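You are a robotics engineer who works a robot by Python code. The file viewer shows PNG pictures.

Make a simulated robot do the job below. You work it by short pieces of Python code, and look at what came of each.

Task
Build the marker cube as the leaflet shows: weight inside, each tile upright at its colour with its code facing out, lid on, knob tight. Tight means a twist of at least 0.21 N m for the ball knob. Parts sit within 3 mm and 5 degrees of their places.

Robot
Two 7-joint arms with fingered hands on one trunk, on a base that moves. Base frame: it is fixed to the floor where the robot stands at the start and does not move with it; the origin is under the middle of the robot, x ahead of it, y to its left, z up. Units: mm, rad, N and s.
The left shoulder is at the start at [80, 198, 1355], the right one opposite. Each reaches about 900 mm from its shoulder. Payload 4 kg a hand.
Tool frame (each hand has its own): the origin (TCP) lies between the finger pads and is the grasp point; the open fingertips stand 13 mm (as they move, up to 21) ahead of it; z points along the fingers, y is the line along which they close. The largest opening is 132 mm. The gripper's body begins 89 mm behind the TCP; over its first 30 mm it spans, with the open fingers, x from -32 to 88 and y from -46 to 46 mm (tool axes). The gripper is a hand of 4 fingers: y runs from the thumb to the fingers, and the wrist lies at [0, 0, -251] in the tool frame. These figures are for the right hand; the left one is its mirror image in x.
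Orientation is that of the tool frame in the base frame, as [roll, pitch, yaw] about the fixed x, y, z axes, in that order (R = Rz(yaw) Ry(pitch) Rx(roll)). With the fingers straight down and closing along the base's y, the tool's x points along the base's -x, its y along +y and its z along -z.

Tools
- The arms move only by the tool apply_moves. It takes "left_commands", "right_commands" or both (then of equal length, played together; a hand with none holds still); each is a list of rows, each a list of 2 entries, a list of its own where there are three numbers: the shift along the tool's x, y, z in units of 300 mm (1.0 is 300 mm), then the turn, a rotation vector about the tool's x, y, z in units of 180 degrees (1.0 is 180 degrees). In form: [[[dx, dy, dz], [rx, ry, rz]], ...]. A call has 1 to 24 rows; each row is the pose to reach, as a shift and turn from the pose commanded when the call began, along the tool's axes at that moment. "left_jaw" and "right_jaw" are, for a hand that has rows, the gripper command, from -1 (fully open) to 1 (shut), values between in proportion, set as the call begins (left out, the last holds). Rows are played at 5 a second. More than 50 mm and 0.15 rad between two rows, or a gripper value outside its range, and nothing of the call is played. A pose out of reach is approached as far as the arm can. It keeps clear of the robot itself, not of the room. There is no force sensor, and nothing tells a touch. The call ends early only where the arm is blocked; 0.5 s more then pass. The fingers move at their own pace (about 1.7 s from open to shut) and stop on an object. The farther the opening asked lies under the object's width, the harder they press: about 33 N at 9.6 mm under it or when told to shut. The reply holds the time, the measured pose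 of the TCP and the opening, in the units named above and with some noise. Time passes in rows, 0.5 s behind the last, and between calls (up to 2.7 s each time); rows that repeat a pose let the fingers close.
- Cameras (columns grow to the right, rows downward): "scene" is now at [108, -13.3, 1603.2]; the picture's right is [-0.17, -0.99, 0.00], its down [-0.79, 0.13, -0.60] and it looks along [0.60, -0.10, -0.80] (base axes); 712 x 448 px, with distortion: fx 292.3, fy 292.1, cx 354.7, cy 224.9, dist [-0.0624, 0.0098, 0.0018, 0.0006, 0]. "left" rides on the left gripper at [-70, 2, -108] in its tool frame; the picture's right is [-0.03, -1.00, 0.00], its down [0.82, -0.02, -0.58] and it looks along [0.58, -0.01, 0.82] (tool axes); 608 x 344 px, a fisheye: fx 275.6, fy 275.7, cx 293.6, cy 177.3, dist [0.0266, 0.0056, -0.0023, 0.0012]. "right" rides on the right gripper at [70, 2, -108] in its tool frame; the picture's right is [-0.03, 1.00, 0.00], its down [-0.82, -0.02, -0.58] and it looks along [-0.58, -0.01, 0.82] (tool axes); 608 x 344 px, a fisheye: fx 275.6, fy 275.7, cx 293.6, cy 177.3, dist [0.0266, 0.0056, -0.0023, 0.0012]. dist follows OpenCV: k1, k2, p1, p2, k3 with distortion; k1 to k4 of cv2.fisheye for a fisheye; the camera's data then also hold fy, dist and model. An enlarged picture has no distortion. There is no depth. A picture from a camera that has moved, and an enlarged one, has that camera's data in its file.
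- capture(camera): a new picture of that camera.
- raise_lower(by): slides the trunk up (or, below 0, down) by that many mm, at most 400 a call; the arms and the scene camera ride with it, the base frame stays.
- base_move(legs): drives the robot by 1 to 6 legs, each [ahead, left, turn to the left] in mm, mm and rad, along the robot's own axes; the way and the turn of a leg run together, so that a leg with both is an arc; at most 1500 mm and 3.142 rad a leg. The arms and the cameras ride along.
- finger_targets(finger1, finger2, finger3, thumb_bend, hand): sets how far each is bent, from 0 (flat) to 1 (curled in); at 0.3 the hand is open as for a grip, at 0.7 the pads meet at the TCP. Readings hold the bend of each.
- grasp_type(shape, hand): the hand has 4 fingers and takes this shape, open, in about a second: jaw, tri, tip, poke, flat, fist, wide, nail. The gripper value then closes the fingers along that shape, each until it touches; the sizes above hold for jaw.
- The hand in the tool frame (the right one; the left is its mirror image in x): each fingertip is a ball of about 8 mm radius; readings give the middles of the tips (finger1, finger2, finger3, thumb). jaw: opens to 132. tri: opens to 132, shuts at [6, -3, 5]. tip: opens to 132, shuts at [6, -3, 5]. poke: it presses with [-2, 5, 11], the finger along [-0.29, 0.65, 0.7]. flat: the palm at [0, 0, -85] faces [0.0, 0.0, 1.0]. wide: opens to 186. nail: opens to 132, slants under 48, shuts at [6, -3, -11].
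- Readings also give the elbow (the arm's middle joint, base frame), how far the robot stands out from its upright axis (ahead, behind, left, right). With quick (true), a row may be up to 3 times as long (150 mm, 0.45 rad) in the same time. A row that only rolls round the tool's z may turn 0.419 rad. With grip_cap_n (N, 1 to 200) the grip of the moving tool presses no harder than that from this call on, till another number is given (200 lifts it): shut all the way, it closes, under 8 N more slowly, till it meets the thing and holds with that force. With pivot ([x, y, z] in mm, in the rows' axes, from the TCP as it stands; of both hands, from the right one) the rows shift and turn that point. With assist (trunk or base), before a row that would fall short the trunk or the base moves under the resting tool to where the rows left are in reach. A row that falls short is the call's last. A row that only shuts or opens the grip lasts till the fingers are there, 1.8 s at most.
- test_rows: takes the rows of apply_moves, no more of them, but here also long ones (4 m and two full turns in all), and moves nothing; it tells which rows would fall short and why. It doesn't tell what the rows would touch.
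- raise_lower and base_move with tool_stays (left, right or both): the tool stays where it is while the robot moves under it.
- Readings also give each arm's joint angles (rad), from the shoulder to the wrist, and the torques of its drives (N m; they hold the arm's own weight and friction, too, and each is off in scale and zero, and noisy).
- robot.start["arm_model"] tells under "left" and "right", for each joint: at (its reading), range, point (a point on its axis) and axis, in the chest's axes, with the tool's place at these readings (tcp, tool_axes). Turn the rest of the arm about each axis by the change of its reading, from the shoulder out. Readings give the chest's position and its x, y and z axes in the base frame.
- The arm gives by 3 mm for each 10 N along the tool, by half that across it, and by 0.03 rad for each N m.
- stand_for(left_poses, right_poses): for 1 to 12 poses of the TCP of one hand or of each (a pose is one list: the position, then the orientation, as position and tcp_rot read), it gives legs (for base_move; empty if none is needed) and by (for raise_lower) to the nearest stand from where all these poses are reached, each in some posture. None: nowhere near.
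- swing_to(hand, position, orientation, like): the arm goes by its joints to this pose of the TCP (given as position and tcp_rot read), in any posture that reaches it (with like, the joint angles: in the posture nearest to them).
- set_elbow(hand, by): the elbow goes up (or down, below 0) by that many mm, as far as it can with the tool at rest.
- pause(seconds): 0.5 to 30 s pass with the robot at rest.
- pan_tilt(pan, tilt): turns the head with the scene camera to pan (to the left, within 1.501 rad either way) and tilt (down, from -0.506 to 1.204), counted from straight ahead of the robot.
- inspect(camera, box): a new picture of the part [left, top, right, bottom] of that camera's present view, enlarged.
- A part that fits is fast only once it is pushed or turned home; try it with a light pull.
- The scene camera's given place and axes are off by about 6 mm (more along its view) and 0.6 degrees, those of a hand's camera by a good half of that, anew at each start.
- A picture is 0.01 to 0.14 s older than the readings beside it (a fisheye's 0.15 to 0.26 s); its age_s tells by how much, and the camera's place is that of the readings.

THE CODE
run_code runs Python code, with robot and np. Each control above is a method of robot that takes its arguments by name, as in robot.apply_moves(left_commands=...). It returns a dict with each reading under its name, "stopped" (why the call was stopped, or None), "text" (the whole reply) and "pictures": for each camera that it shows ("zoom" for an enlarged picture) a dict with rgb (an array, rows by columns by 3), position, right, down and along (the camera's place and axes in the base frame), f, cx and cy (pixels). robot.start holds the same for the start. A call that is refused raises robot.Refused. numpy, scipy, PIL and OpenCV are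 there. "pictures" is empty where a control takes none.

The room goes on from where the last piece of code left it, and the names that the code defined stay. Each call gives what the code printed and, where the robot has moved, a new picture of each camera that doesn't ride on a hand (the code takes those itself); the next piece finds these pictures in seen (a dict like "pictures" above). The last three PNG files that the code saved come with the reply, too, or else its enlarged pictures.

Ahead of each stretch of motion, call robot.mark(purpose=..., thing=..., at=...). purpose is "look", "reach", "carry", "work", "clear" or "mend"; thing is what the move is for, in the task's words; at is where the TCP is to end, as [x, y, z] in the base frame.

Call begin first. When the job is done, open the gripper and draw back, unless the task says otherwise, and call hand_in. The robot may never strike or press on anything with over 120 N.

Request:
begin()

```text
The code runs in /workdir/runs/start0.
t: 0.0
left_position: [361.5, 144.2, 1013.8]
left_tcp_rot: [-3.139, 0.0, 3.142]
left_gripper_width: 132.1
left_shape: jaw
left_bend: [0.3, 0.3, 0.3, 0.3]
left_fingertips: [[-17.4, 74.0, 5.5], [17.7, 74.3, 5.1], [17.8, -73.7, 5.3], [-17.5, -74.1, 5.1]]
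left_joint angles: [-0.188, -0.958, 1.66, 1.361, 1.848, 2.861, -2.676]
left_joint torques: [0.19, 3.27, 11.21, 5.88, -0.11, -0.02, -0.07]
left_elbow: [80.8, 196.5, 1152.9]
right_position: [347.1, -175.9, 1013.7]
right_tcp_rot: [3.141, -0.001, -3.141]
right_gripper_width: 132.0
right_shape: jaw
right_bend: [0.3, 0.3, 0.3, 0.3]
right_fingertips: [[18.1, 73.3, 4.9], [-17.5, 74.0, 4.1], [-17.9, -73.8, 4.6], [18.8, -73.7, 4.5]]
right_joint angles: [-0.082, -1.051, 1.66, 1.452, 1.847, 2.861, 0.358]
right_joint torques: [0.31, 2.38, 10.08, 7.63, -0.13, 0.05, 0.1]
right_elbow: [55.9, -199.9, 1151.4]
trunk travel left (down, up): [-764.0, 76.0]
robot x, y, heading: [-2.7, 2.9, -0.003]
stands out: [455.0, 275.0, 286.0, 275.0]
chest position: [1.3, 0.7, 1354.7]
chest axes: [[1.0, 0.0, -0.0008], [0.0, 1.0, 0.0001], [0.0008, -0.0001, 1.0]]
head pan, tilt: [-0.169, 0.922]
at 0 s; pictures: scene
```

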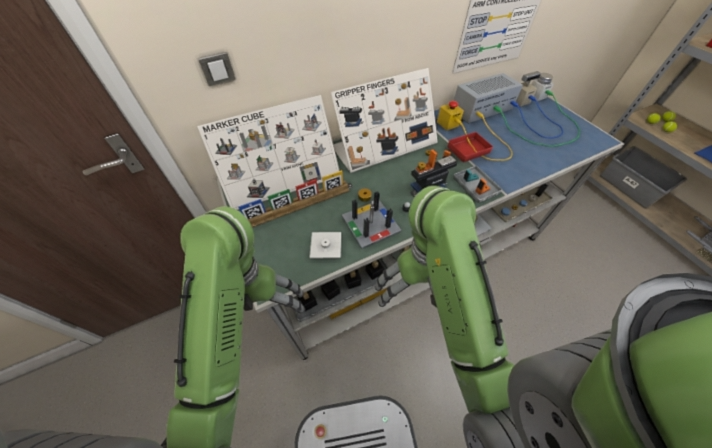

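```python
from PIL import Image
import cv2
print(robot.start.keys())
print(robot.start['arm_model'])
def save(p,name):
    Image.fromarray(p['rgb']).save(name)
r=robot.inspect(camera='scene',box=[195,90,345,210]); z1=r['pictures']['zoom']; save(z1,'z1.png'); print(r['text'])
r=robot.inspect(camera='scene',box=[295,170,425,270]); z2=r['pictures']['zoom']; save(z2,'z2.png')
r=robot.inspect(camera='scene',box=[230,155,360,245]); z3=r['pictures']['zoom']; save(z3,'z3.png')
print({k:v for k,v in z1.items() if k!='rgb'}, z1['rgb'].shape)
```

```text
dict_keys(['stopped', 'text', 't', 'left_position', 'left_tcp_rot', 'left_gripper_width', 'left_shape', 'left_bend', 'left_fingertips', 'left_joint angles', 'left_joint torques', 'left_elbow', 'right_position', 'right_tcp_rot', 'right_gripper_width', 'right_shape', 'right_bend', 'right_fingertips', 'right_joint angles', 'right_joint torques', 'right_elbow', 'trunk travel left (down, up)', 'robot x, y, heading', 'stands out', 'chest position', 'chest axes', 'head pan, tilt', 'pictures', 'arm_model'])
{'left': {'at': [-0.18902, -0.95836, 1.65998, 1.36188, 1.84813, 2.8599, -2.67507], 'range': [[-1.8675, 1.8675], [-1.15192, 2.16421], [-0.45379, 1.65806], [0.03491, 2.56563], [-2.86234, 2.86234], [-2.86234, 2.86234], [-3.00197, 3.00197]], 'point': [[78.9, 197.6, 100.2], [79.0, 197.6, 0.2], [-55.9, 223.4, -96.5], [77.7, 197.9, -201.4], [178.9, 178.5, -186.9], [358.4, 144.2, -88.6], [358.6, 144.0, -158.6]], 'axis': [[-0.0008, 0.0001, 1.0], [-0.1879, -0.9822, -0.0001], [-0.1879, -0.9822, -0.0001], [-0.1879, -0.9822, -0.0001], [-0.865, 0.1655, -0.4736], [-0.7756, 0.3897, 0.4966], [-0.0038, 0.0016, 1.0]], 'slides': [False, False, False, False, False, False, False], 'tcp': [359.3, 143.8, -339.9], 'tool_axes': [[-1.0, -0.0008, -0.0037], [-0.0008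, 1.0, -0.0016], [0.0038, -0.0016, -1.0]]}, 'right': {'at': [-0.08133, -1.05016, 1.65998, 1.45176, 1.84726, 2.8599, 0.35797], 'range': [[-1.8675, 1.8675], [-1.15192, 2.16421], [-0.45379, 1.65806], [0.03491, 2.56563], [-2.86234, 2.86234], [-2.86234, 2.86234], [-3.00197, 3.00197]], 'point': [[78.9, -197.4, 100.3], [79.0, -197.5, 0.2], [-66.2, -209.3, -83.4], [59.2, -199.1, -200.4], [162.0, -190.7, -186.0], [344.3, -175.8, -88.1], [344.4, -175.8, -158.1]], 'axis': [[0.0008, -0.0001, -1.0], [0.0812, -0.9967, 0.0001], [0.0812, -0.9967, 0.0001], [0.0812, -0.9967, 0.0001], [0.8786, 0.0717, 0.4721], [0.8122, 0.3033, -0.4983], [0.0022, 0.0003, -1.0]], 'slides': [False, False, False, False, False, False, False], 'tcp': [344.8, -175.8, -339.4], 'tool_axes': [[-1.0, 0.0003, -0.0022], [0.0003, 1.0, 0.0003], [0.0022, 0.0003, -1.0]]}}
3.59 times; it has an f, cx and cy of its own
{'position': array([ 108. ,  -13.3, 1603.2]), 'right': array([-1.687e-01, -9.857e-01,  1.000e-04]), 'down': array([-0.7858,  0.1344, -0.6038]), 'along': array([ 0.5951, -0.1019, -0.7972]), 'f': 1049.6, 'cx': 670.0, 'cy': 502.6, 'age_s': 0.024} (449, 712, 3)
at 0 s; pictures: z1.png, z2.png, z3.png
```

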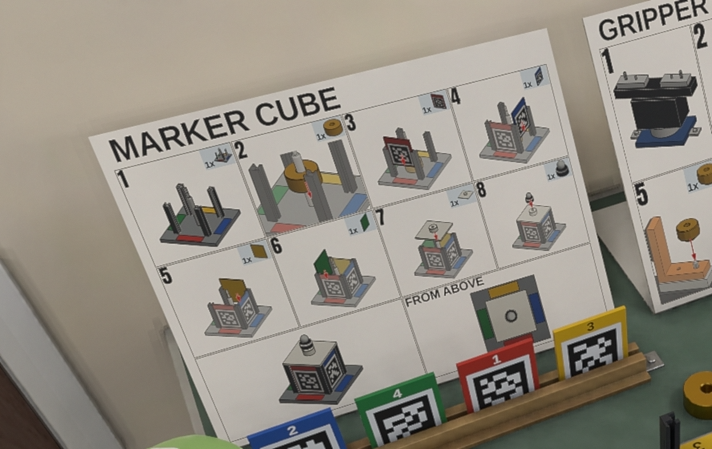

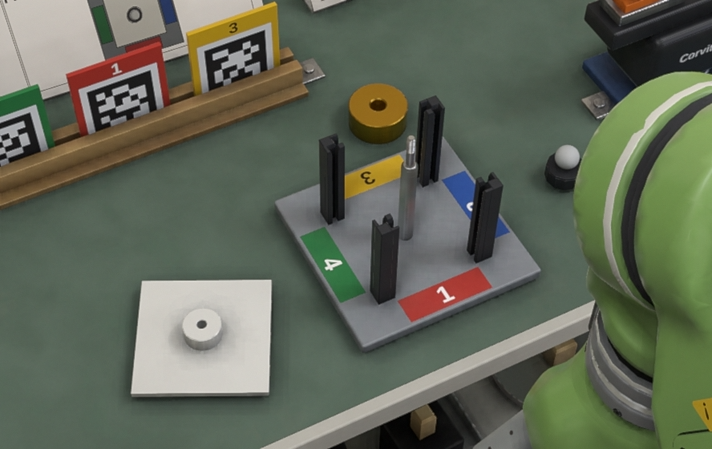

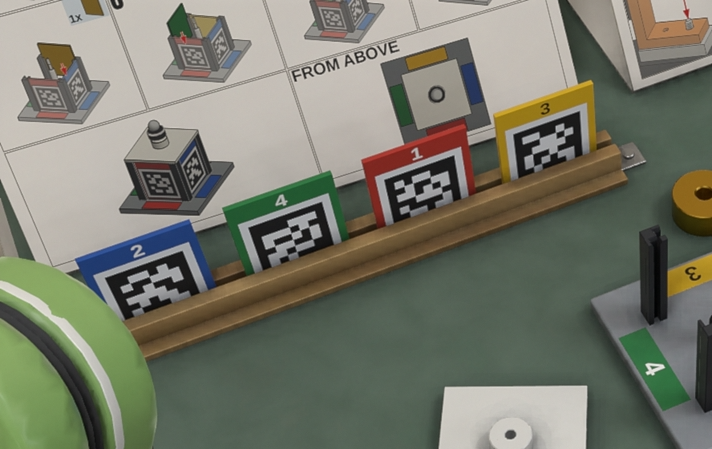

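```python
def zoom(box,name,cam='scene'):
    r=robot.inspect(camera=cam,box=box); z=r['pictures']['zoom']; save(z,name); return z
a=zoom([208,112,278,162],'z1.png')
a=zoom([265,100,335,150],'z2.png')
a=zoom([222,140,335,205],'z3.png')
```

```text
at 0 s; pictures: z1.png, z2.png, z3.png
```

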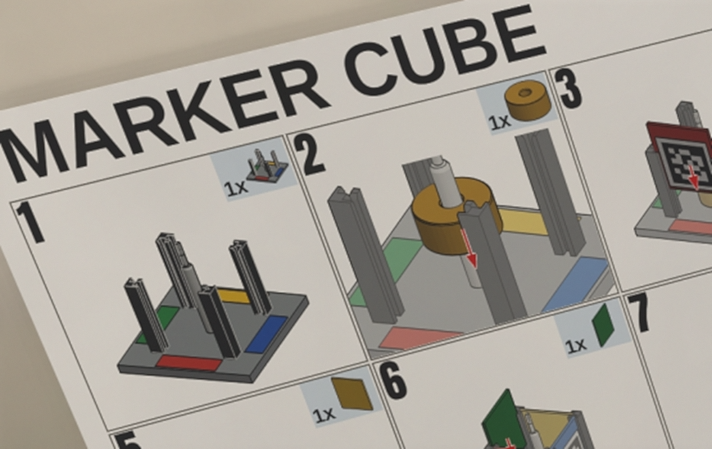

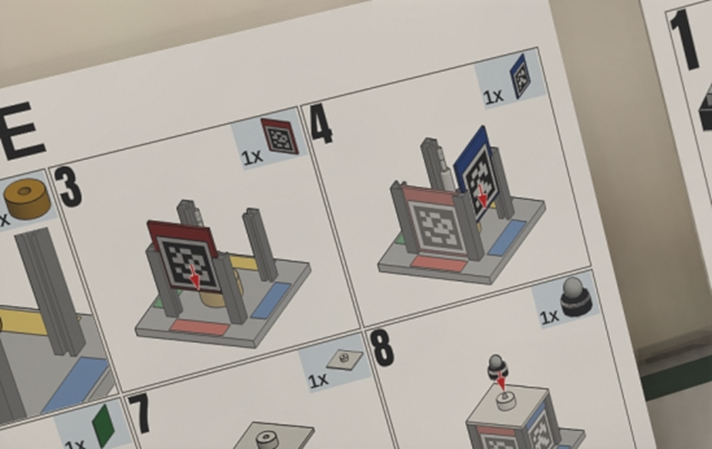

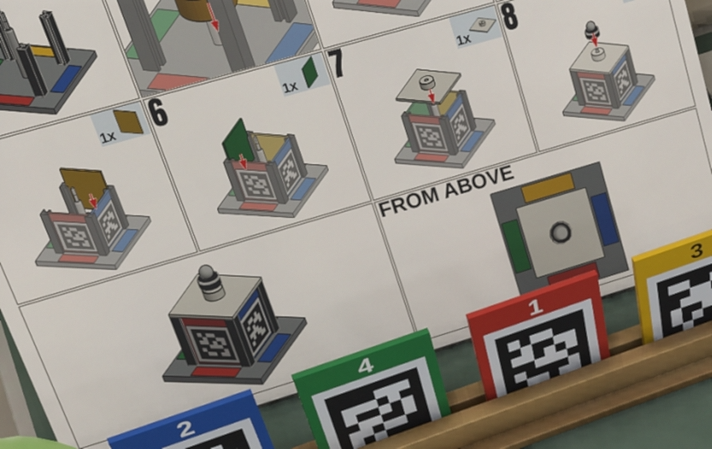

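```python
def cap(cam,name=None):
    r=robot.capture(camera=cam); p=r['pictures'][cam]
    if name: save(p,name)
    return p
L0=cap('left','l.png'); R0=cap('right','r.png'); S0=cap('scene')
for p in (L0,R0,S0): print({k:v for k,v in p.items() if k!='rgb'})
zb=zoom([335,180,415,255],'z3.png')
```

```text
{'position': array([ 430. ,  144.9, 1122.9]), 'right': array([ 0.027 , -0.9997,  0.0022]), 'down': array([-0.817 , -0.0207,  0.5762]), 'along': array([-0.5759, -0.0173, -0.8173]), 'f': 275.6, 'cx': 293.6, 'cy': 177.3, 'fy': 275.7, 'dist': array([ 0.0266,  0.0056, -0.0023,  0.0012]), 'model': 'fisheye', 'age_s': 0.172}
{'position': array([ 276.2, -173.4, 1121.8]), 'right': array([ 2.570e-02,  9.997e-01, -5.000e-04]), 'down': array([ 0.816 , -0.0207,  0.5778]), 'along': array([ 0.5776, -0.0151, -0.8161]), 'f': 275.6, 'cx': 293.6, 'cy': 177.3, 'fy': 275.7, 'dist': array([ 0.0266,  0.0056, -0.0023,  0.0012]), 'model': 'fisheye', 'age_s': 0.193}
{'position': array([ 108. ,  -13.3, 1603.2]), 'right': array([-1.687e-01, -9.857e-01,  1.000e-04]), 'down': array([-0.7858,  0.1344, -0.6038]), 'along': array([ 0.5951, -0.1019, -0.7972]), 'f': 292.3, 'cx': 354.7, 'cy': 224.9, 'fy': 292.1, 'dist': array([-0.0624,  0.0098,  0.0018,  0.0006,  0.    ]), 'model': 'radial', 'age_s': 0.024}
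at 0 s; pictures: l.png, r.png, z3.png
```

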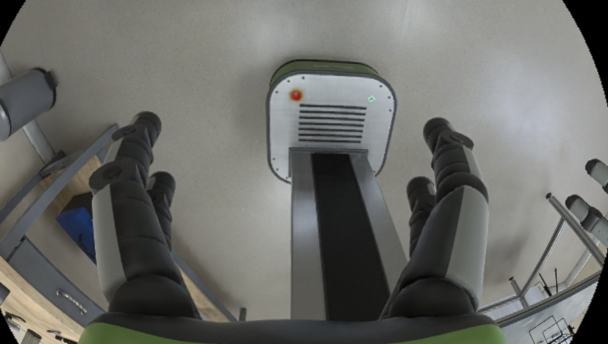

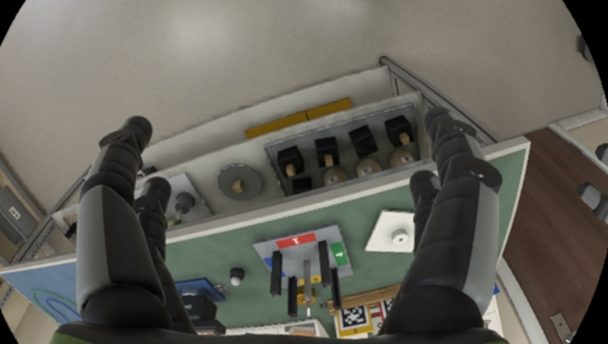

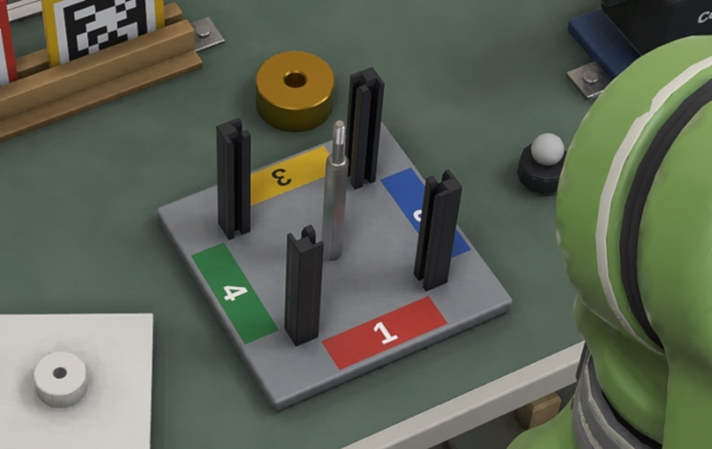

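```python
zr=zoom([220,215,390,335],'z1.png','right')
zr2=zoom([330,190,450,344],'z2.png','right')
for p in (zr,zr2,zb): print({k:v for k,v in p.items() if k!='rgb'},p['rgb'].shape)
```

```text
{'position': array([ 276.2, -173.4, 1121.8]), 'right': array([ 2.570e-02,  9.997e-01, -5.000e-04]), 'down': array([ 0.816 , -0.0207,  0.5778]), 'along': array([ 0.5776, -0.0151, -0.8161]), 'f': 854.5, 'cx': 260.3, 'cy': -39.2, 'age_s': 0.193} (608, 608, 3)
{'position': array([ 276.2, -173.4, 1121.8]), 'right': array([ 2.570e-02,  9.997e-01, -5.000e-04]), 'down': array([ 0.816 , -0.0207,  0.5778]), 'along': array([ 0.5776, -0.0151, -0.8161]), 'f': 839.0, 'cx': -55.4, 'cy': -39.1, 'age_s': 0.193} (608, 608, 3)
{'position': array([ 108. ,  -13.3, 1603.2]), 'right': array([-1.687e-01, -9.857e-01,  1.000e-04]), 'down': array([-0.7858,  0.1344, -0.6038]), 'along': array([ 0.5951, -0.1019, -0.7972]), 'f': 1743.4, 'cx': 234.2, 'cy': 269.2, 'age_s': 0.024} (449, 712, 3)
at 0 s; pictures: z1.png, z2.png
```

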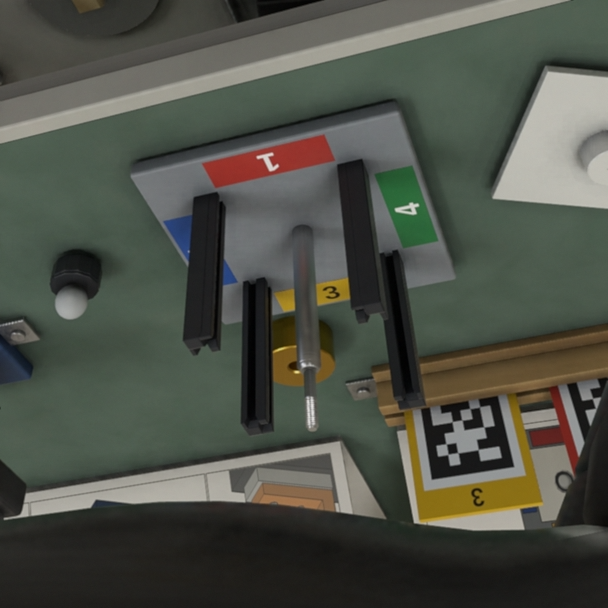

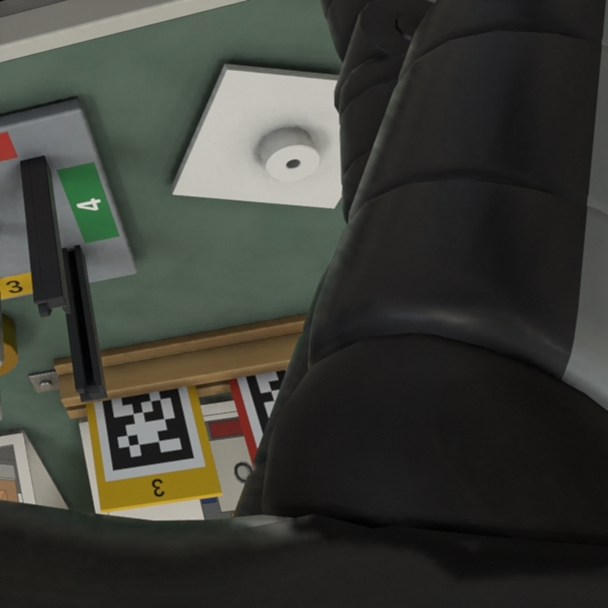

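```python
from scipy.spatial.transform import Rotation as Rot
np.set_printoptions(precision=2,suppress=True,linewidth=160)
def ray(p,u,v):
    x=(u-p['cx'])/p['f']; y=(v-p['cy'])/p.get('fy',p['f'])
    m=p.get('model')
    if m=='fisheye':
        K=np.eye(3); q=cv2.fisheye.undistortPoints(np.array([[[x,y]]],float),K,np.array(p['dist'],float)).ravel(); x,y=q
    elif m=='radial':
        q=cv2.undistortPoints(np.array([[[x,y]]],float),np.eye(3),np.array(p['dist'],float)).ravel(); x,y=q
    d=x*p['right']+y*p['down']+p['along']
    return np.array(p['position'],float),d/np.linalg.norm(d)
def proj(p,P):
    P=np.atleast_2d(np.array(P,float))-p['position']
    M=np.linalg.inv(np.array([p['right'],p['down'],p['along']]).T)
    c=P@M.T; x=c[:,0]/c[:,2]; y=c[:,1]/c[:,2]
    m=p.get('model')
    if m=='fisheye':
        r=np.hypot(c[:,0],c[:,1]); th=np.arctan2(r,c[:,2]); k=p['dist']
        td=th*(1+k[0]*th**2+k[1]*th**4+k[2]*th**6+k[3]*th**8); x=c[:,0]/r*td; y=c[:,1]/r*td
    elif m=='radial':
        k=p['dist']; r2=x*x+y*y; s=1+k[0]*r2+k[1]*r2**2+k[4]*r2**3
        x,y=x*s+2*k[2]*x*y+k[3]*(r2+2*x*x), y*s+k[2]*(r2+2*y*y)+2*k[3]*x*y
    return np.stack([p['cx']+p['f']*x,p['cy']+p.get('fy',p['f'])*y],1)
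def tri(*obs):
    A=np.zeros((3,3));b=np.zeros(3);rs=[]
    for p,u,v in obs:
        o,d=ray(p,u,v); M=np.eye(3)-np.outer(d,d); A+=M;b+=M@o; rs.append((o,M))
    X=np.linalg.solve(A,b)
    return X,[round(float(np.linalg.norm(M@(X-o))),2) for o,M in rs]
def onz(p,u,v,z):
    o,d=ray(p,u,v); return o+d*(z-o[2])/d[2]
print('base corner 1/4',tri((zb,278,403),(zr,397,103)))
print('base corner 1/2',tri((zb,511,299),(zr,132,173)))
print('base corner 3/4',tri((zb,159,210),(zr,455,278)))
print('rod tip',tri((zb,339,123),(zr,312,428)))
print('weight hole',tri((zb,295,78),(zr,295,366)))
print('ball',tri((zb,547,149),(zr,71,302)))
print('lid hole',tri((zb,60,373),(zr2,293,163)))
print('lid corner',tri((zb,153,314),(zr2,173,194)))
print('yellow top r',tri((z3,593,82),(zr,418,523)))
print('yellow top l',tri((z3,495,109),(zr,542,505)))
```

```text
base corner 1/4 (array([ 601.42, -116.58,  805.43]), [9.4, 9.4])
base corner 1/2 (array([ 665.87, -264.94,  787.55]), [6.79, 6.79])
base corner 3/4 (array([742.84, -72.28, 811.14]), [7.89, 7.89])
rod tip (array([ 702.04, -165.18,  917.43]), [6.63, 6.63])
weight hole (array([ 835.24, -170.31,  811.59]), [6.77, 6.77])
ball (array([ 756.42, -309.66,  810.31]), [5.52, 5.52])
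lid hole (array([625.76,  -4.6 , 828.44]), [7.84, 7.84])
lid corner (array([667.66, -58.86, 812.72]), [7.87, 7.87])
yellow top r (array([883.7 , -95.42, 888.95]), [7.28, 7.28])
yellow top l (array([865.1 , -21.41, 888.69]), [9.3, 9.3])
at 0 s; pictures: none, as the robot has not moved
```

```python
for name,(u,v) in dict(e1=(253,303),e2=(330,277),e3=(410,240),e4=(620,146),e5=(500,199)).items():
    print(name,onz(S0,u,v,797))
zs1=zoom([338,188,404,252],'z1.png')
zs2=zoom([285,163,355,207],'z2.png')
zs3=zoom([232,185,302,232],'z3.png')
for p in (zs1,zs2,zs3): print(p['f'],p['cx'],p['cy'],p['rgb'].shape)
```

```text
e1 [479.28 222.95 797.  ]
e2 [525.79  -8.33 797.  ]
e3 [ 616.47 -287.52  797.  ]
e4 [  959.77 -1414.16   797.  ]
e5 [ 738.97 -677.37  797.  ]
2043.0 241.7 259.2 (449, 712, 3)
2948.2 708.6 629.6 (449, 712, 3)
2757.6 1191.6 382.4 (449, 712, 3)
at 0 s; pictures: z1.png, z2.png, z3.png
```

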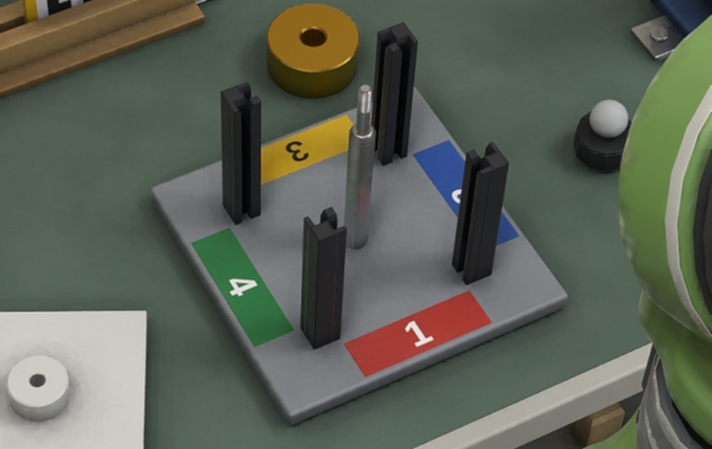

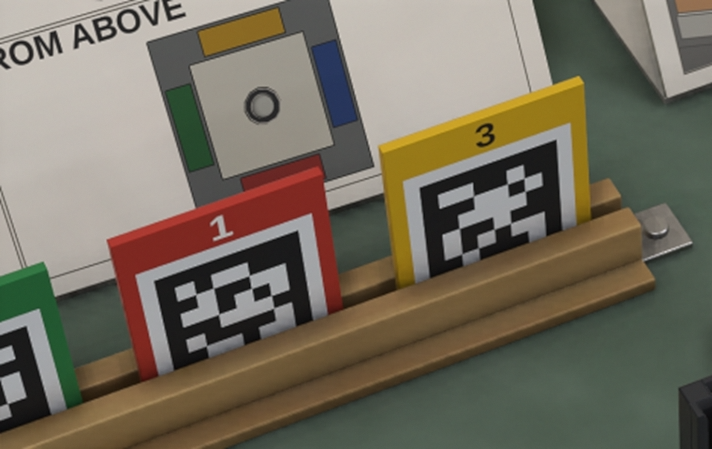

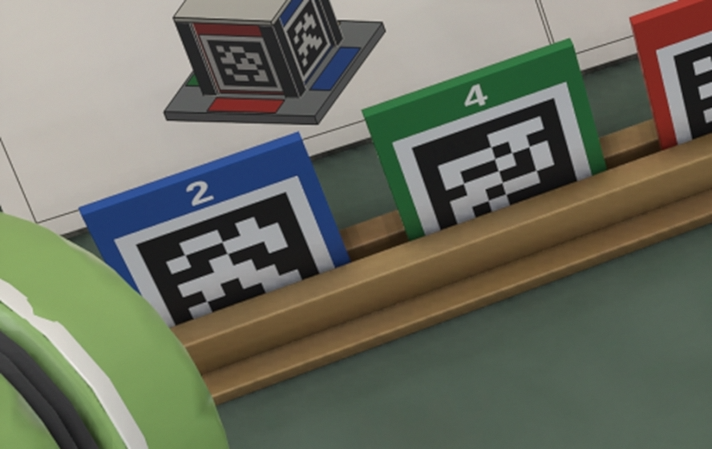

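```python
c14=onz(zs1,293,415,807);c12=onz(zs1,567,295,807);c34=onz(zs1,152,188,807);c23=onz(zs1,416,89,807)
print(c14,c12,c34,c23)
for a,b in ((c14,c12),(c34,c23),(c14,c34),(c12,c23)): print(np.linalg.norm(b-a),np.degrees(np.arctan2(*(b-a)[[1,0]])))
T={'y':(onz(zs2,383,153,889),onz(zs2,584,85,889),onz(zs2,379,145,889)),'r':(onz(zs2,111,249,889),onz(zs2,324,176,889),onz(zs2,107,240,889)),
'g':(onz(zs3,367,118,889),onz(zs3,574,47,889),onz(zs3,362,108,889)),'b':(onz(zs3,85,217,889),onz(zs3,303,142,889),onz(zs3,79,207,889))}
for k,(a,b,c) in T.items(): print(k,(a+b)/2,np.linalg.norm(b-a),np.degrees(np.arctan2(*(b-a)[[1,0]])),np.linalg.norm(c-a))
print('lid',[onz(z2,u,v,802) for u,v in((141,280),(271,280),(270,393),(132,393))])
print('weight',onz(zs1,313,37,819),onz(zs1,268,42,819),onz(zs1,359,38,819))
print('knob',onz(zs1,608,118,825))
print('rod base',onz(zs1,357,243,807))
print('edge',onz(z2,260,449,797),onz(z2,590,303,797))
```

```text
[ 609.32 -123.21  807.  ] [ 654.53 -266.12  807.  ] [754.15 -78.24 807.  ] [ 796.83 -223.51  807.  ]
149.8957936418543 -72.44474426840874
151.41021386339324 -73.62838345210133
151.6567251536824 17.2480492498287
148.5446085695179 16.669907247985396
y [875.35 -65.14 889.  ] 76.83087773037943 -73.15402637882 4.299643030297212
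r [844.98  29.74 889.  ] 77.32178818038882 -72.86523938487213 4.619842713504096
g [815.6 124.2 889. ] 76.07362334053403 -72.84938355360465 5.424432648333597
b [785.45 218.55 889.  ] 75.72649883721883 -72.78770721308264 5.4719904492533935
lid [array([699.52,  31.92, 802.  ]), array([682.97, -64.86, 802.  ]), array([585.33, -50.27, 802.  ]), array([601.84,  46.26, 802.  ])]
weight [ 831.26 -175.09  819.  ] [ 831.72 -151.18  819.  ] [ 826.49 -198.73  819.  ]
knob [ 745.81 -309.89  825.  ]
rod base [ 702.64 -172.65  807.  ]
edge [545.   -37.36 797.  ] [ 625.17 -298.08  797.  ]
at 0 s; pictures: none, as the robot has not moved
```

```python
X,_=tri((L0,297,95),(S0,321,431)); print('button',X,_)
print('base front',onz(S0,355,397,X[2]),onz(L0,332,70,X[2]), onz(L0,332,60,30))
print('leaflet',onz(z1,90,137,1050),onz(z1,547,29,1050),onz(z3,50,275,797),onz(zs2,552,177,797))
AM=robot.start['arm_model']
def fk(side,q,allp=False):
    m=AM[side]; R=np.eye(3); t=np.zeros(3); pts=[]
    for i in range(7):
        a=np.array(m['axis'][i]);a=a/np.linalg.norm(a);p=np.array(m['point'][i])
        pts.append(R@p+t)
        Ri=Rot.from_rotvec(a*(q[i]-m['at'][i])).as_matrix()
        t=R@(p-Ri@p)+t; R=R@Ri
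    P=R@np.array(m['tcp'])+t; Rt=R@np.array(m['tool_axes']).T
    return (P,Rt,pts) if allp else (P,Rt)
from scipy.optimize import least_squares
def Rdown(side,psi):
    # psi: horizontal look direction of hand camera
    c,s=np.cos(psi),np.sin(psi)
    x=-np.array([c,s,0]) if side=='right' else np.array([c,s,0])
    z=np.array([0,0,-1.]); return np.array([x,np.cross(z,x),z]).T
def ik(side,P,R,q0):
    rg=np.array(AM[side]['range']); q0=np.clip(q0,rg[:,0]+1e-3,rg[:,1]-1e-3)
    def f(q):
        p,r=fk(side,q); return np.r_[p-P,300*Rot.from_matrix(r@R.T).as_rotvec(),0.5*(q-q0)]
    s=least_squares(f,q0,bounds=(rg[:,0],rg[:,1])); return s.x,np.linalg.norm(s.fun[:6])
def check(u0,w0,zc):
    print('stand',u0,w0,zc)
    for side,lst in (('right',[('w',741,-411,812,0),('rod',621,-372,950,0),('rodlow',621,-372,835,0),('red',818,-220,885,90),('redup',818,-220,990,90),('redpl',581,-372,990,90),('yel',818,-320,885,90),('mid',740,-350,1000,0),('yelpl',661,-372,990,-90),('knob',622,-516,812,-90),('kn',621,-372,930,90),('kn2',621,-372,930,-90)]),
        ('left',[('blue',818,-22,885,-90),('bluepl',621,-412,990,0),('bluepl',621,-412,890,0),('green',818,-121,885,90),('greenpl',621,-332,990,0),('lid',611,-198,812,-26),('lidpl',621,-372,950,0)])):
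        q=np.array(AM[side]['at']); q[6]=0.3 if side=='right' else -1
        for n,u,w,z,psi in lst:
            q,e=ik(side,np.array([u-u0,w-w0,z-zc]),Rdown(side,np.radians(psi)),q)
            print(side,n,q,round(e,1))
check(185,-285,1270)
```

```text
button [154.36 116.59 270.74] [8.49, 8.49]
base front [249.95 -38.68 270.74] [238.92  18.87 270.74] [225.91 -13.61  30.  ]
leaflet [1014.74  359.91 1050.  ] [1129.97  -62.88 1050.  ] [852.02 308.83 797.  ] [937.3 -93.6 797. ]
stand 185 -285 1270
right w [-0.15  0.12  0.8   0.86  2.34  2.25  0.91] 0.0
right rod [-0.3  -0.5   1.66  0.9   1.85  2.86  0.57] 0.9
right rodlow [-0.3  -0.43  1.21  1.12  2.21  2.43  0.94] 0.0
right red [-0.44  0.94  0.32  0.38  2.48  2.   -0.22] 0.0
right redup [-0.44  0.97  0.58  0.24  2.33  2.25 -0.37] 0.0
right redpl [-0.34 -0.73  1.66  1.22  1.85  2.86 -0.96] 40.8
right yel [-0.29  0.65  0.55  0.58  2.35  2.22 -0.51] 0.0
right mid [-0.27  0.24  1.31  0.51  1.84  2.86  0.55] 0.0
right yelpl [-0.27 -0.25  1.66  0.66  1.84  2.86  2.12] 12.0
right knob [ 0.09 -0.53  1.28  1.07  2.32  2.28  2.22] 0.0
right kn [-0.3  -0.53  1.66  0.88  2.01  2.68 -0.83] 0.0
right kn2 [-0.3  -0.47  1.53  1.    1.85  2.86  2.14] 0.0
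left blue [ 0.12  0.52  0.67  0.63  2.3   2.29 -0.95] 0.0
left bluepl [-0.74  0.16  1.35  0.55  1.85  2.86  1.01] 0.0
left bluepl [-0.74  0.11  1.01  0.82  2.13  2.54  1.29] 0.0
left green [-0.06  0.54  0.57  0.76  2.25  2.37  2.31] 0.0
left greenpl [-0.6  -0.14  1.66  0.54  1.86  2.84  0.89] 0.0
left lid [-0.31 -0.56  1.37  0.95  2.36  2.21  0.64] 0.0
left lidpl [-0.67 -0.05  1.44  0.61  2.03  2.66  1.13] 0.0
at 0 s; pictures: none, as the robot has not moved
```

```python
check(190,-270,1355)
check(185,-270,1320)
```

```text
stand 190 -270 1355
right w [-0.12  0.15  0.65  0.78  2.52  1.92  1.07] 0.0
right rod [-0.27 -0.53  1.4   1.05  2.17  2.49  0.86] 0.0
right rodlow [-0.27 -0.44  1.07  1.05  2.44  2.07  1.14] 0.0
right red [-0.42  0.98  0.1   0.34  2.62  1.71 -0.1 ] 0.0
right redup [-0.42  0.82  0.56  0.3   2.44  2.07 -0.28] 0.0
right redpl [-0.3  -0.78  1.64  1.12  2.07  2.61 -0.78] 0.0
right yel [-0.26  0.62  0.47  0.48  2.53  1.91 -0.35] 0.0
right mid [-0.24  0.15  1.01  0.85  2.    2.69  0.68] 0.0
right yelpl [-0.24 -0.26  1.24  1.08  1.84  2.86  2.08] 0.0
right knob [ 0.14 -0.35  0.81  1.23  2.43  2.09  2.3 ] 0.0
right kn [-0.26 -0.65  1.62  0.79  2.36  2.21 -0.52] 0.0
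right kn2 [-0.26 -0.25  0.81  1.5   1.84  2.86  2.11] 0.0
left blue [ 0.09  0.51  0.52  0.6   2.48  2.   -0.75] 0.0
left bluepl [-0.77  0.26  0.72  1.08  1.85  2.86  1.04] 0.0
left bluepl [-0.77  0.3   0.41  1.14  2.26  2.35  1.46] 0.0
left green [-0.09  0.63  0.17  0.92  2.41  2.13  2.5 ] 0.0
left greenpl [-0.64 -0.17  1.36  0.77  2.11  2.56  1.18] 0.0
left lid [-0.35 -0.44  1.1   0.94  2.51  1.95  0.84] 0.0
left lidpl [-0.71 -0.04  1.16  0.74  2.25  2.38  1.38] 0.0
stand 185 -270 1320
right w [-0.12  0.14  0.72  0.81  2.45  2.05  1.  ] 0.0
right rod [-0.26 -0.54  1.55  0.96  2.09  2.59  0.78] 0.0
right rodlow [-0.26 -0.47  1.19  1.02  2.38  2.17  1.07] 0.0
right red [-0.42  0.93  0.25  0.33  2.57  1.83 -0.16] 0.0
right redup [-0.42  0.88  0.6   0.24  2.41  2.12 -0.31] 0.0
right redpl [-0.29 -0.73  1.66  1.14  1.85  2.86 -1.  ] 4.6
right yel [-0.26  0.63  0.49  0.54  2.46  2.05 -0.43] 0.0
right mid [-0.24  0.19  1.1   0.76  1.89  2.81  0.56] 0.0
right yelpl [-0.24 -0.28  1.47  0.87  1.84  2.86  2.08] 0.0
right knob [ 0.13 -0.43  1.04  1.13  2.39  2.15  2.26] 0.0
right kn [-0.26 -0.61  1.66  0.81  2.26  2.36 -0.62] 0.0
right kn2 [-0.26 -0.37  1.15  1.28  1.84  2.86  2.11] 0.0
left blue [ 0.09  0.52  0.58  0.61  2.42  2.12 -0.82] 0.0
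left bluepl [-0.76  0.22  0.98  0.86  1.85  2.86  1.03] 0.0
left bluepl [-0.76  0.24  0.64  1.01  2.21  2.43  1.4 ] 0.0
left green [-0.09  0.6   0.32  0.86  2.35  2.23  2.44] 0.0
left greenpl [-0.63 -0.16  1.54  0.58  2.1   2.57  1.16] 0.0
left lid [-0.35 -0.52  1.31  0.83  2.49  1.99  0.81] 0.0
left lidpl [-0.7  -0.04  1.33  0.6   2.22  2.42  1.35] 0.0
at 0 s; pictures: none, as the robot has not moved
```

```python
th=np.radians(17.1); U=np.array([np.cos(th),np.sin(th),0]); W=np.array([-np.sin(th),np.cos(th),0]); Z=np.array([0,0,1.])
def tw(u,w,z): return u*U+w*W+z*Z
def uw(P): P=np.array(P); return np.stack([P@U,P@W,P@Z],-1)
x0,y0,h0=robot.start['robot x, y, heading']
d=tw(188,-270,0)[:2]-[x0,y0]; dth=th-h0
d=np.array([[np.cos(h0),np.sin(h0)],[-np.sin(h0),np.cos(h0)]])@d
V=np.array([[np.sin(dth),-(1-np.cos(dth))],[1-np.cos(dth),np.sin(dth)]])/dth
leg=np.linalg.solve(V,d); print(leg,dth)
robot.mark(purpose='reach',thing='weight',at=list(tw(538,-446,1014)))
r=robot.base_move(legs=[[float(leg[0]),float(leg[1]),float(dth)]]); print(r['text']); last=r
```

```text
[ 229.52 -242.89] 0.3014513020910304
t: 2.8
left_position: [575.6, 36.0, 1015.1]
left_tcp_rot: [3.141, -0.001, -2.838]
left_gripper_width: 132.1
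left_shape: jaw
left_bend: [0.3, 0.3, 0.3, 0.3]
left_fingertips: [[-17.4, 74.0, 5.5], [17.7, 74.3, 5.1], [17.8, -73.7, 5.3], [-17.5, -74.1, 5.1]]
left_joint angles: [-0.188, -0.958, 1.663, 1.358, 1.848, 2.861, -2.676]
left_joint torques: [-0.09, 3.21, 11.29, 6.18, -0.11, 0.0, -0.03]
left_elbow: [292.2, 4.2, 1153.1]
right_position: [657.4, -273.7, 1014.5]
right_tcp_rot: [3.139, -0.002, -2.837]
right_gripper_width: 132.0
right_shape: jaw
right_bend: [0.3, 0.3, 0.3, 0.3]
right_fingertips: [[18.1, 73.3, 4.9], [-17.5, 74.0, 4.1], [-17.9, -73.8, 4.6], [18.8, -73.7, 4.5]]
right_joint angles: [-0.08, -1.049, 1.66, 1.45, 1.847, 2.861, 0.358]
right_joint torques: [0.18, 2.2, 10.25, 7.76, -0.1, 0.05, 0.11]
right_elbow: [389.4, -380.8, 1155.3]
trunk travel left (down, up): [-764.0, 76.0]
robot x, y, heading: [275.3, -209.5, 0.304]
stands out: [456.0, 275.0, 285.0, 275.0]
chest position: [276.0, -209.2, 1355.1]
chest axes: [[0.9544, 0.2986, -0.0016], [-0.2986, 0.9544, 0.0008], [0.0018, -0.0003, 1.0]]
head pan, tilt: [-0.169, 0.922]
at 3 s; pictures: scene
```

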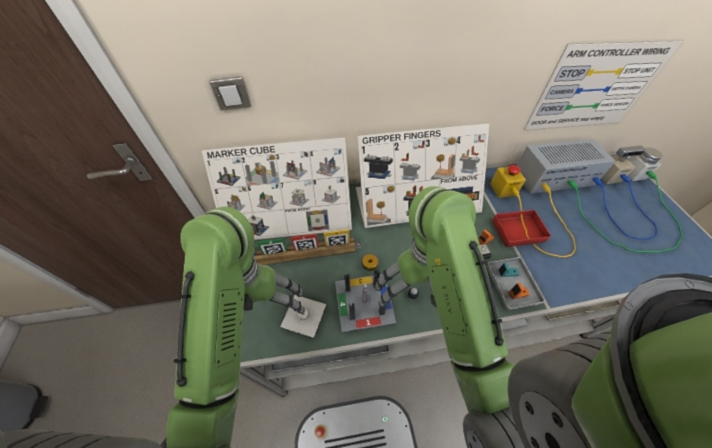

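```python
S1=cap('scene'); R1=cap('right','r.png'); L1=cap('left')
s1b=zoom([325,250,425,335],'z1.png')
print(uw(last['right_position']),uw(last['left_position']))
Image.fromarray(L1['rgb']).save('l.png')
```

```text
[ 547.86 -454.9  1014.5 ] [ 560.74 -134.84 1015.1 ]
at 3 s; pictures: r.png, z1.png, l.png
```

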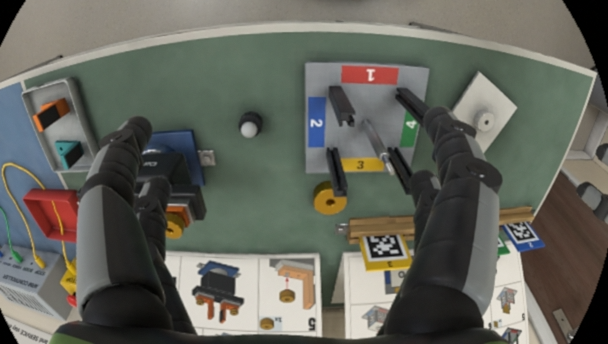

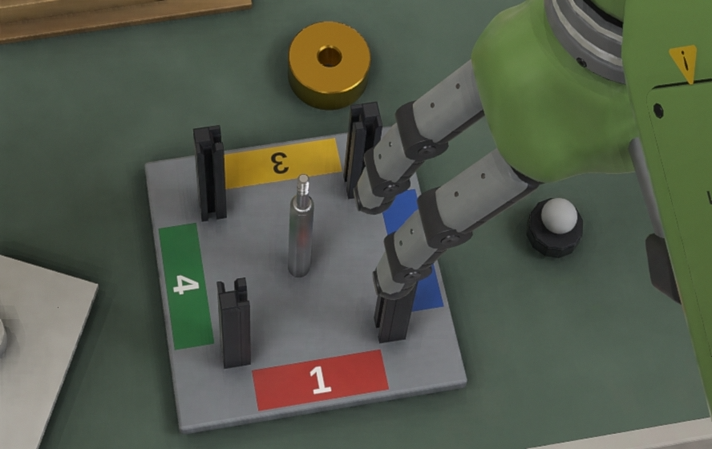

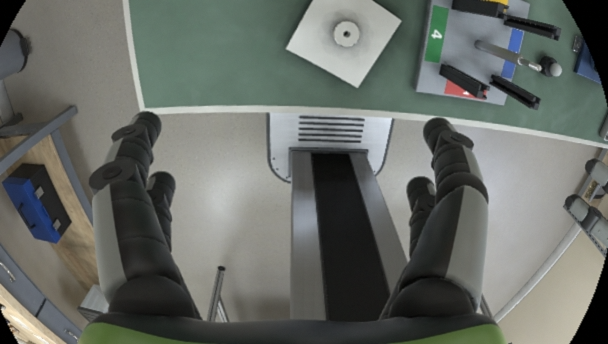

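```python
r1b=zoom([295,55,440,200],'z1.png','right')
l1b=zoom([410,0,570,120],'z2.png','left')
r1c=zoom([325,80,385,140],'z3.png','right')
for p in (r1b,l1b,r1c,s1b): print({k:v for k,v in p.items() if k!='rgb'},p['rgb'].shape)
```

```text
{'position': array([ 590.6, -292.5, 1120.2]), 'right': array([-0.27,  0.96,  0.  ]), 'down': array([0.79, 0.22, 0.57]), 'along': array([ 0.55,  0.16, -0.82]), 'f': 981.8, 'cx': -5.1, 'cy': 515.5, 'age_s': 0.165} (608, 608, 3)
{'position': array([ 643.2,   58.1, 1122.7]), 'right': array([ 0.32, -0.95,  0.  ]), 'down': array([-0.77, -0.26,  0.58]), 'along': array([-0.55, -0.19, -0.82]), 'f': 316.4, 'cx': -70.8, 'cy': 678.4, 'age_s': 0.178} (608, 608, 3)
{'position': array([ 590.6, -292.5, 1120.2]), 'right': array([-0.27,  0.96,  0.  ]), 'down': array([0.79, 0.22, 0.57]), 'along': array([ 0.55,  0.16, -0.82]), 'f': 2268.1, 'cx': -232.0, 'cy': 890.2, 'age_s': 0.165} (608, 608, 3)
{'position': array([ 382.8, -189.5, 1603.1]), 'right': array([ 0.13, -0.99, -0.  ]), 'down': array([-0.79, -0.11, -0.6 ]), 'along': array([ 0.6 ,  0.08, -0.8 ]), 'f': 1525.3, 'cx': 248.7, 'cy': -131.4, 'age_s': 0.03} (449, 712, 3)
at 3 s; pictures: z1.png, z2.png, z3.png
```

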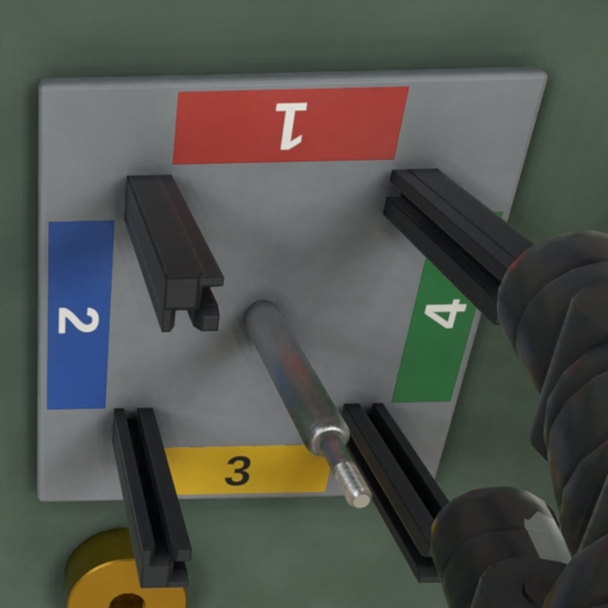

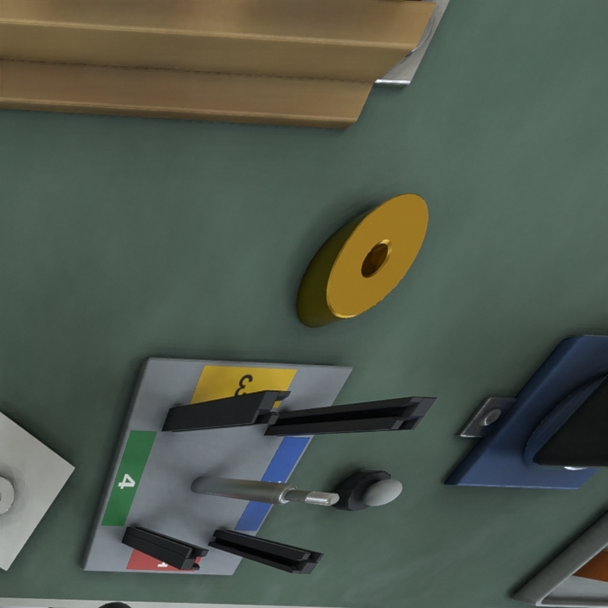

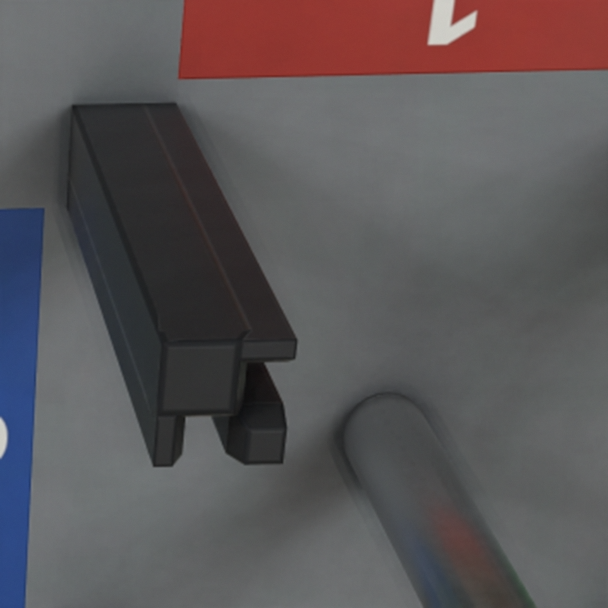

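```python
from scipy.ndimage import map_coordinates, gaussian_filter
CAM={'left':np.zeros(6),'right':np.zeros(6),'scene':np.zeros(6)}
ST={}   # station corrections
def camR(p):
    M=np.array([p['right'],p['down'],p['along']],float).T
    u_,s_,v_=np.linalg.svd(M); return u_@v_
def tag(p,cam,st): p['cam']=cam; p['st']=st; return p
def corr(p,c=None,s=None):
    c=CAM[p['cam']] if c is None else c
    s=ST.get((p['cam'],p['st']),np.zeros(6)) if s is None else s
    R=camR(p); pos=np.array(p['position'],float)+R@c[:3]+s[:3]
    R=Rot.from_rotvec(s[3:]/1000).as_matrix()@R@Rot.from_rotvec(c[3:]/1000).as_matrix()
    q=dict(p); q.update(position=pos,right=R[:,0],down=R[:,1],along=R[:,2]); return q
for p,c in ((r1b,'right'),(r1c,'right'),(R1,'right'),(l1b,'left'),(L1,'left'),(s1b,'scene'),(S1,'scene')): tag(p,c,1)
# model parameters (table frame u,w,z)
PAR=dict(cu=621.,cw=-372.,cz=807.,cyaw=0.,d1=51.,d2=72.,h=30.,rodH=110.)
PRI={}
def cube(P,a,b,z=0):
    c,s=np.cos(P['cyaw']),np.sin(P['cyaw'])
    return tw(P['cu']+c*a-s*b,P['cw']+s*a+c*b,P['cz']+z)
def pc(sa,sb): # patch corner by symbols
    def f(P):
        g=lambda t:(-1 if t[0]=='-' else 1)*P[t.lstrip('-')]
        return cube(P,g(sa),g(sb))
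    return f
def free(n,init=None):
    if init is not None:
        for k,v in zip('uwz',init): PAR[n+'_'+k]=float(v)
    return lambda P: tw(P[n+'_u'],P[n+'_w'],P[n+'_z'])
OBS=[]  # ('pt',pic,fn,(u,v),sigma) or ('ln',pic,(fn0,fn1),pts,sigma)
def pt(p,fn,u,v,s=1.0): OBS.append(('pt',p,fn,np.array([u,v],float),s))
for a,b,u,v in (('-d2','-h',178,92),('-d2','h',409,86),('-d1','h',394,160),('-d1','-h',173,164),('-h','-d2',49,221),('-h','-d1',115,220),('h','-d1',106,408),('h','-d2',47,409),('h','d1',393,402),('h','d2',449,401),('d2','h',326,492)): pt(r1b,pc(a,b),u,v)
for a,b,u,v in (('-d1','h',253,370),('-d1','-h',382,350),('-d2','-h',389,390),('-d2','h',259,409),('h','d2',159,228),('h','d1',196,223),('-h','d1',213,344),('-h','d2',175,349),('d2','-h',336,138),('d1','-h',341,173),('-h','-d2',442,307)): pt(s1b,pc(a,b),u,v)
for a,b,u,v in (('h','d2',131,430),('h','d1',156,431),('-h','d1',124,526),('-h','d2',101,526),('d2','h',205,366),('d2','-h',297,369)): pt(l1b,pc(a,b),u,v)
rodtip=lambda P:cube(P,0,0,P['rodH'])
pt(r1b,rodtip,362,500,1.5); pt(s1b,rodtip,303,179,1.5); pt(l1b,rodtip,335,499,1.5)
wh=free('wh',(741,-411,820)); pt(s1b,wh,329,56); pt(l1b,wh,376,259); pt(r1b,wh,127,604,2)
def solve(obs=None,keys=None,cams=True,verbose=True):
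    obs=OBS if obs is None else obs
    keys=list(PAR) if keys is None else keys
    sts=sorted({(o[1]['cam'],o[1]['st']) for o in obs},key=str); cs=sorted({s[0] for s in sts}) if cams else []
    x0=np.r_[[PAR[k] for k in keys],np.ravel([CAM[c] for c in cs]),np.ravel([ST.get(s,np.zeros(6)) for s in sts])]
    P0=dict(PAR)
    def un(x):
        P=dict(PAR); P.update(zip(keys,x)); i=len(keys); C=dict(CAM)
        for c in cs: C[c]=x[i:i+6]; i+=6
        S={}
        for s in sts: S[s]=x[i:i+6]; i+=6
        return P,C,S
    def f(x,split=False):
        P,C,S=un(x); res=[]; cache={}
        for kind,p,fn,m,sg in obs:
            if id(p) not in cache: cache[id(p)]=corr(p,C[p['cam']],S[(p['cam'],p['st'])])
            q=cache[id(p)]
            if kind=='pt': res.append((proj(q,fn(P))[0]-m)/sg)
            else:
                a,b=proj(q,[fn[0](P),fn[1](P)]); t=(b-a)/np.linalg.norm(b-a)
                res.append(((m-a)@np.array([-t[1],t[0]]))/sg)
        if split: return res
        for c in cs: res.append(C[c]/(np.array([4,4,6,7,7,7.]) if c=='scene' else np.array([2,2,3,4,4,4.])))
        for s in sts: res.append(S[s]/np.array([.4,.4,.4,1.2,1.2,1.2]))
        res.append(np.array([(P[k]-P0[k])/100 for k in keys]))
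        res.append(np.array([(P[k]-PRI[k][0])/PRI[k][1] for k in keys if k in PRI]))
        return np.concatenate(res)
    s=least_squares(f,x0,loss='soft_l1',f_scale=2.5,x_scale='jac')
    P,C,S=un(s.x); PAR.update(P); CAM.update(C); ST.update(S)
    sd=np.sqrt(np.diag(np.linalg.pinv(s.jac.T@s.jac)))
    if verbose:
        print(', '.join(f"{k}={PAR[k]:.{4 if 'yaw' in k else 2}f}({sd[i]:.{4 if 'yaw' in k else 2}f})" for i,k in enumerate(keys)))
        i=len(keys)
        for c in cs: print(c,CAM[c],'+-',sd[i:i+6]); i+=6
        rs=f(s.x,True)
        for st in sts:
            rr=np.concatenate([r for r,o in zip(rs,obs) if (o[1]['cam'],o[1]['st'])==st]); print(st,'rms %.2f max %.2f'%(np.sqrt(np.mean(rr**2)),np.abs(rr).max()),ST[st])
solve()
```

```text
cu=618.49(1.87), cw=-365.48(1.64), cz=806.92(3.27), cyaw=-0.0006(0.0033), d1=51.50(0.41), d2=72.44(0.56), h=34.27(0.27), rodH=111.33(1.10), wh_u=738.82(2.50), wh_w=-405.50(1.92), wh_z=816.38(3.43)
left [ 0.4   0.25 -0.46 -0.1  -0.11  0.43] +- [1.79 1.75 1.99 3.22 3.45 3.44]
right [-0.25  0.49  1.2  -0.2   0.08  0.97] +- [1.78 1.7  1.93 2.78 2.82 2.95]
scene [-2.25  2.78 -2.8  -9.85 -5.4  -1.26] +- [3.03 3.13 4.23 3.81 3.68 3.65]
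('left', 1) rms 0.47 max 1.17 [ 0.   -0.02  0.01 -0.02  0.   -0.04]
('right', 1) rms 0.58 max 1.25 [ 0.03 -0.   -0.01  0.06 -0.   -0.07]
('scene', 1) rms 0.86 max 1.75 [-0.03  0.02 -0.01  0.06  0.26  0.12]
at 3 s; pictures: none, as the robot has not moved
```

```python
from PIL import ImageDraw
def pose(side,r=None):
    r=last if r is None else r
    return np.array(r[side+'_position'],float),Rot.from_euler('xyz',r[side+'_tcp_rot']).as_matrix()
def overlay(p,name,pts=(),lines=(),circles=(),scale=1,gamma=1.0):
    q=corr(p); a=(255*(p['rgb']/255.)**gamma).astype(np.uint8)
    im=Image.fromarray(a).resize((a.shape[1]*scale,a.shape[0]*scale),Image.BICUBIC); d=ImageDraw.Draw(im)
    f=lambda P:(proj(q,P)+.5)*scale-.5
    for P in pts:
        u,v=f(P)[0]; d.line([u-4,v,u+4,v],fill=(255,0,255)); d.line([u,v-4,u,v+4],fill=(255,0,255))
    for L in lines: d.line([tuple(x) for x in f(L)],fill=(0,255,255))
    for C,rad in circles:
        n=C-q['position']; n/=np.linalg.norm(n); e1=np.cross(n,[0.3,0.2,1]); e1/=np.linalg.norm(e1); e2=np.cross(n,e1)
        d.line([tuple(x) for x in f([C+rad*(np.cos(t)*e1+np.sin(t)*e2) for t in np.linspace(0,2*np.pi,40)])],fill=(255,255,0))
    im.save(name)
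P,R=pose('right'); tips=[P+R@np.array(t) for t in last['right_fingertips']]
f1=tag(zoom([95,105,195,225],'z1.png','right'),'right',1); f2=tag(zoom([395,95,505,225],'z2.png','right'),'right',1)
overlay(f1,'z1.png',circles=[(t,8) for t in tips],gamma=.6); overlay(f2,'z2.png',circles=[(t,8) for t in tips],gamma=.6)
a=tag(zoom([345,262,440,322],'z3.png'),'scene',1); overlay(a,'z3.png',circles=[(t,8) for t in tips])
```

```text
at 3 s; pictures: z1.png, z2.png, z3.png
```

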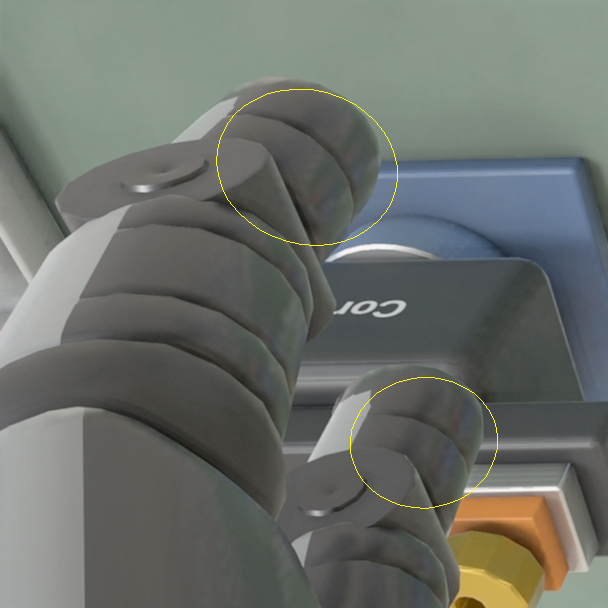

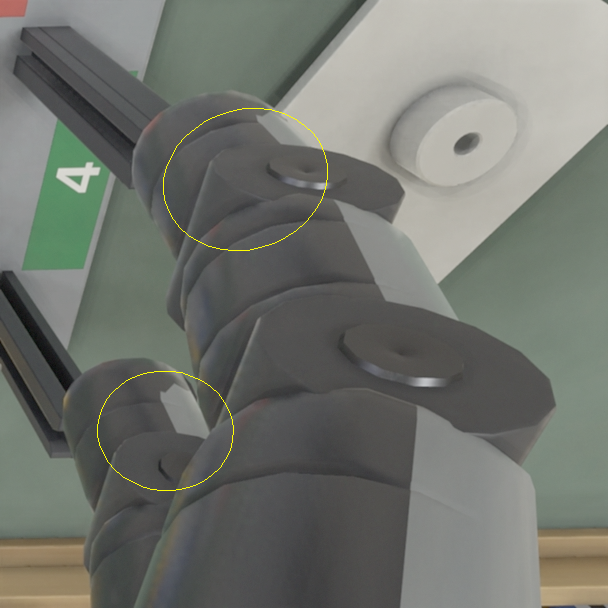

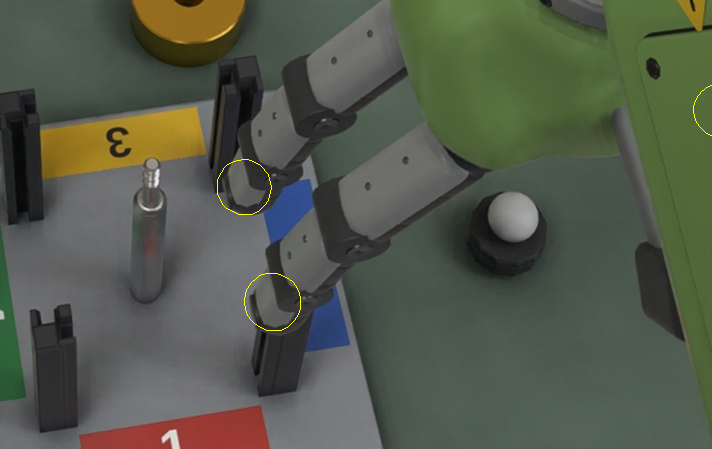

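```python
def ab(X,P=PAR):
    t=uw(X)-[P['cu'],P['cw'],P['cz']]; c,s=np.cos(P['cyaw']),np.sin(P['cyaw'])
    return np.stack([c*t[...,0]+s*t[...,1],-s*t[...,0]+c*t[...,1],t[...,2]],-1)
q=corr(r1c)
for uv in ((73,105),(176,103),(145,105),(68,205)): print('bot',uv,ab(onz(q,*uv,PAR['cz'])))
for H in (78,80,82,84):
    print(H,[ab(onz(q,*uv,PAR['cz']+H))[:2] for uv in ((163,340),(296,340),(154,466))])
r1d=tag(zoom([328,106,360,130],'z1.png','right'),'right',1); overlay(r1d,'z1.png',gamma=.5)
r1e=tag(zoom([322,140,355,200],'z2.png','right'),'right',1); overlay(r1e,'z2.png',gamma=.5)
r1f=tag(zoom([355,115,405,180],'z3.png','right'),'right',1); overlay(r1f,'z3.png',gamma=.8)
```

```text
bot (73, 105) [-48.22 -48.33   0.  ]
bot (176, 103) [-48.18 -34.4    0.  ]
bot (145, 105) [-48.   -38.58   0.  ]
bot (68, 205) [-34.55 -48.27   0.  ]
78 [array([-45.62, -47.15]), array([-45.3 , -32.78]), array([-30.91, -47.01])]
80 [array([-46.42, -47.5 ]), array([-46.1 , -33.26]), array([-31.83, -47.36])]
82 [array([-47.21, -47.85]), array([-46.9 , -33.73]), array([-32.75, -47.71])]
84 [array([-48.01, -48.2 ]), array([-47.69, -34.2 ]), array([-33.67, -48.06])]
at 3 s; pictures: z1.png, z2.png, z3.png
```

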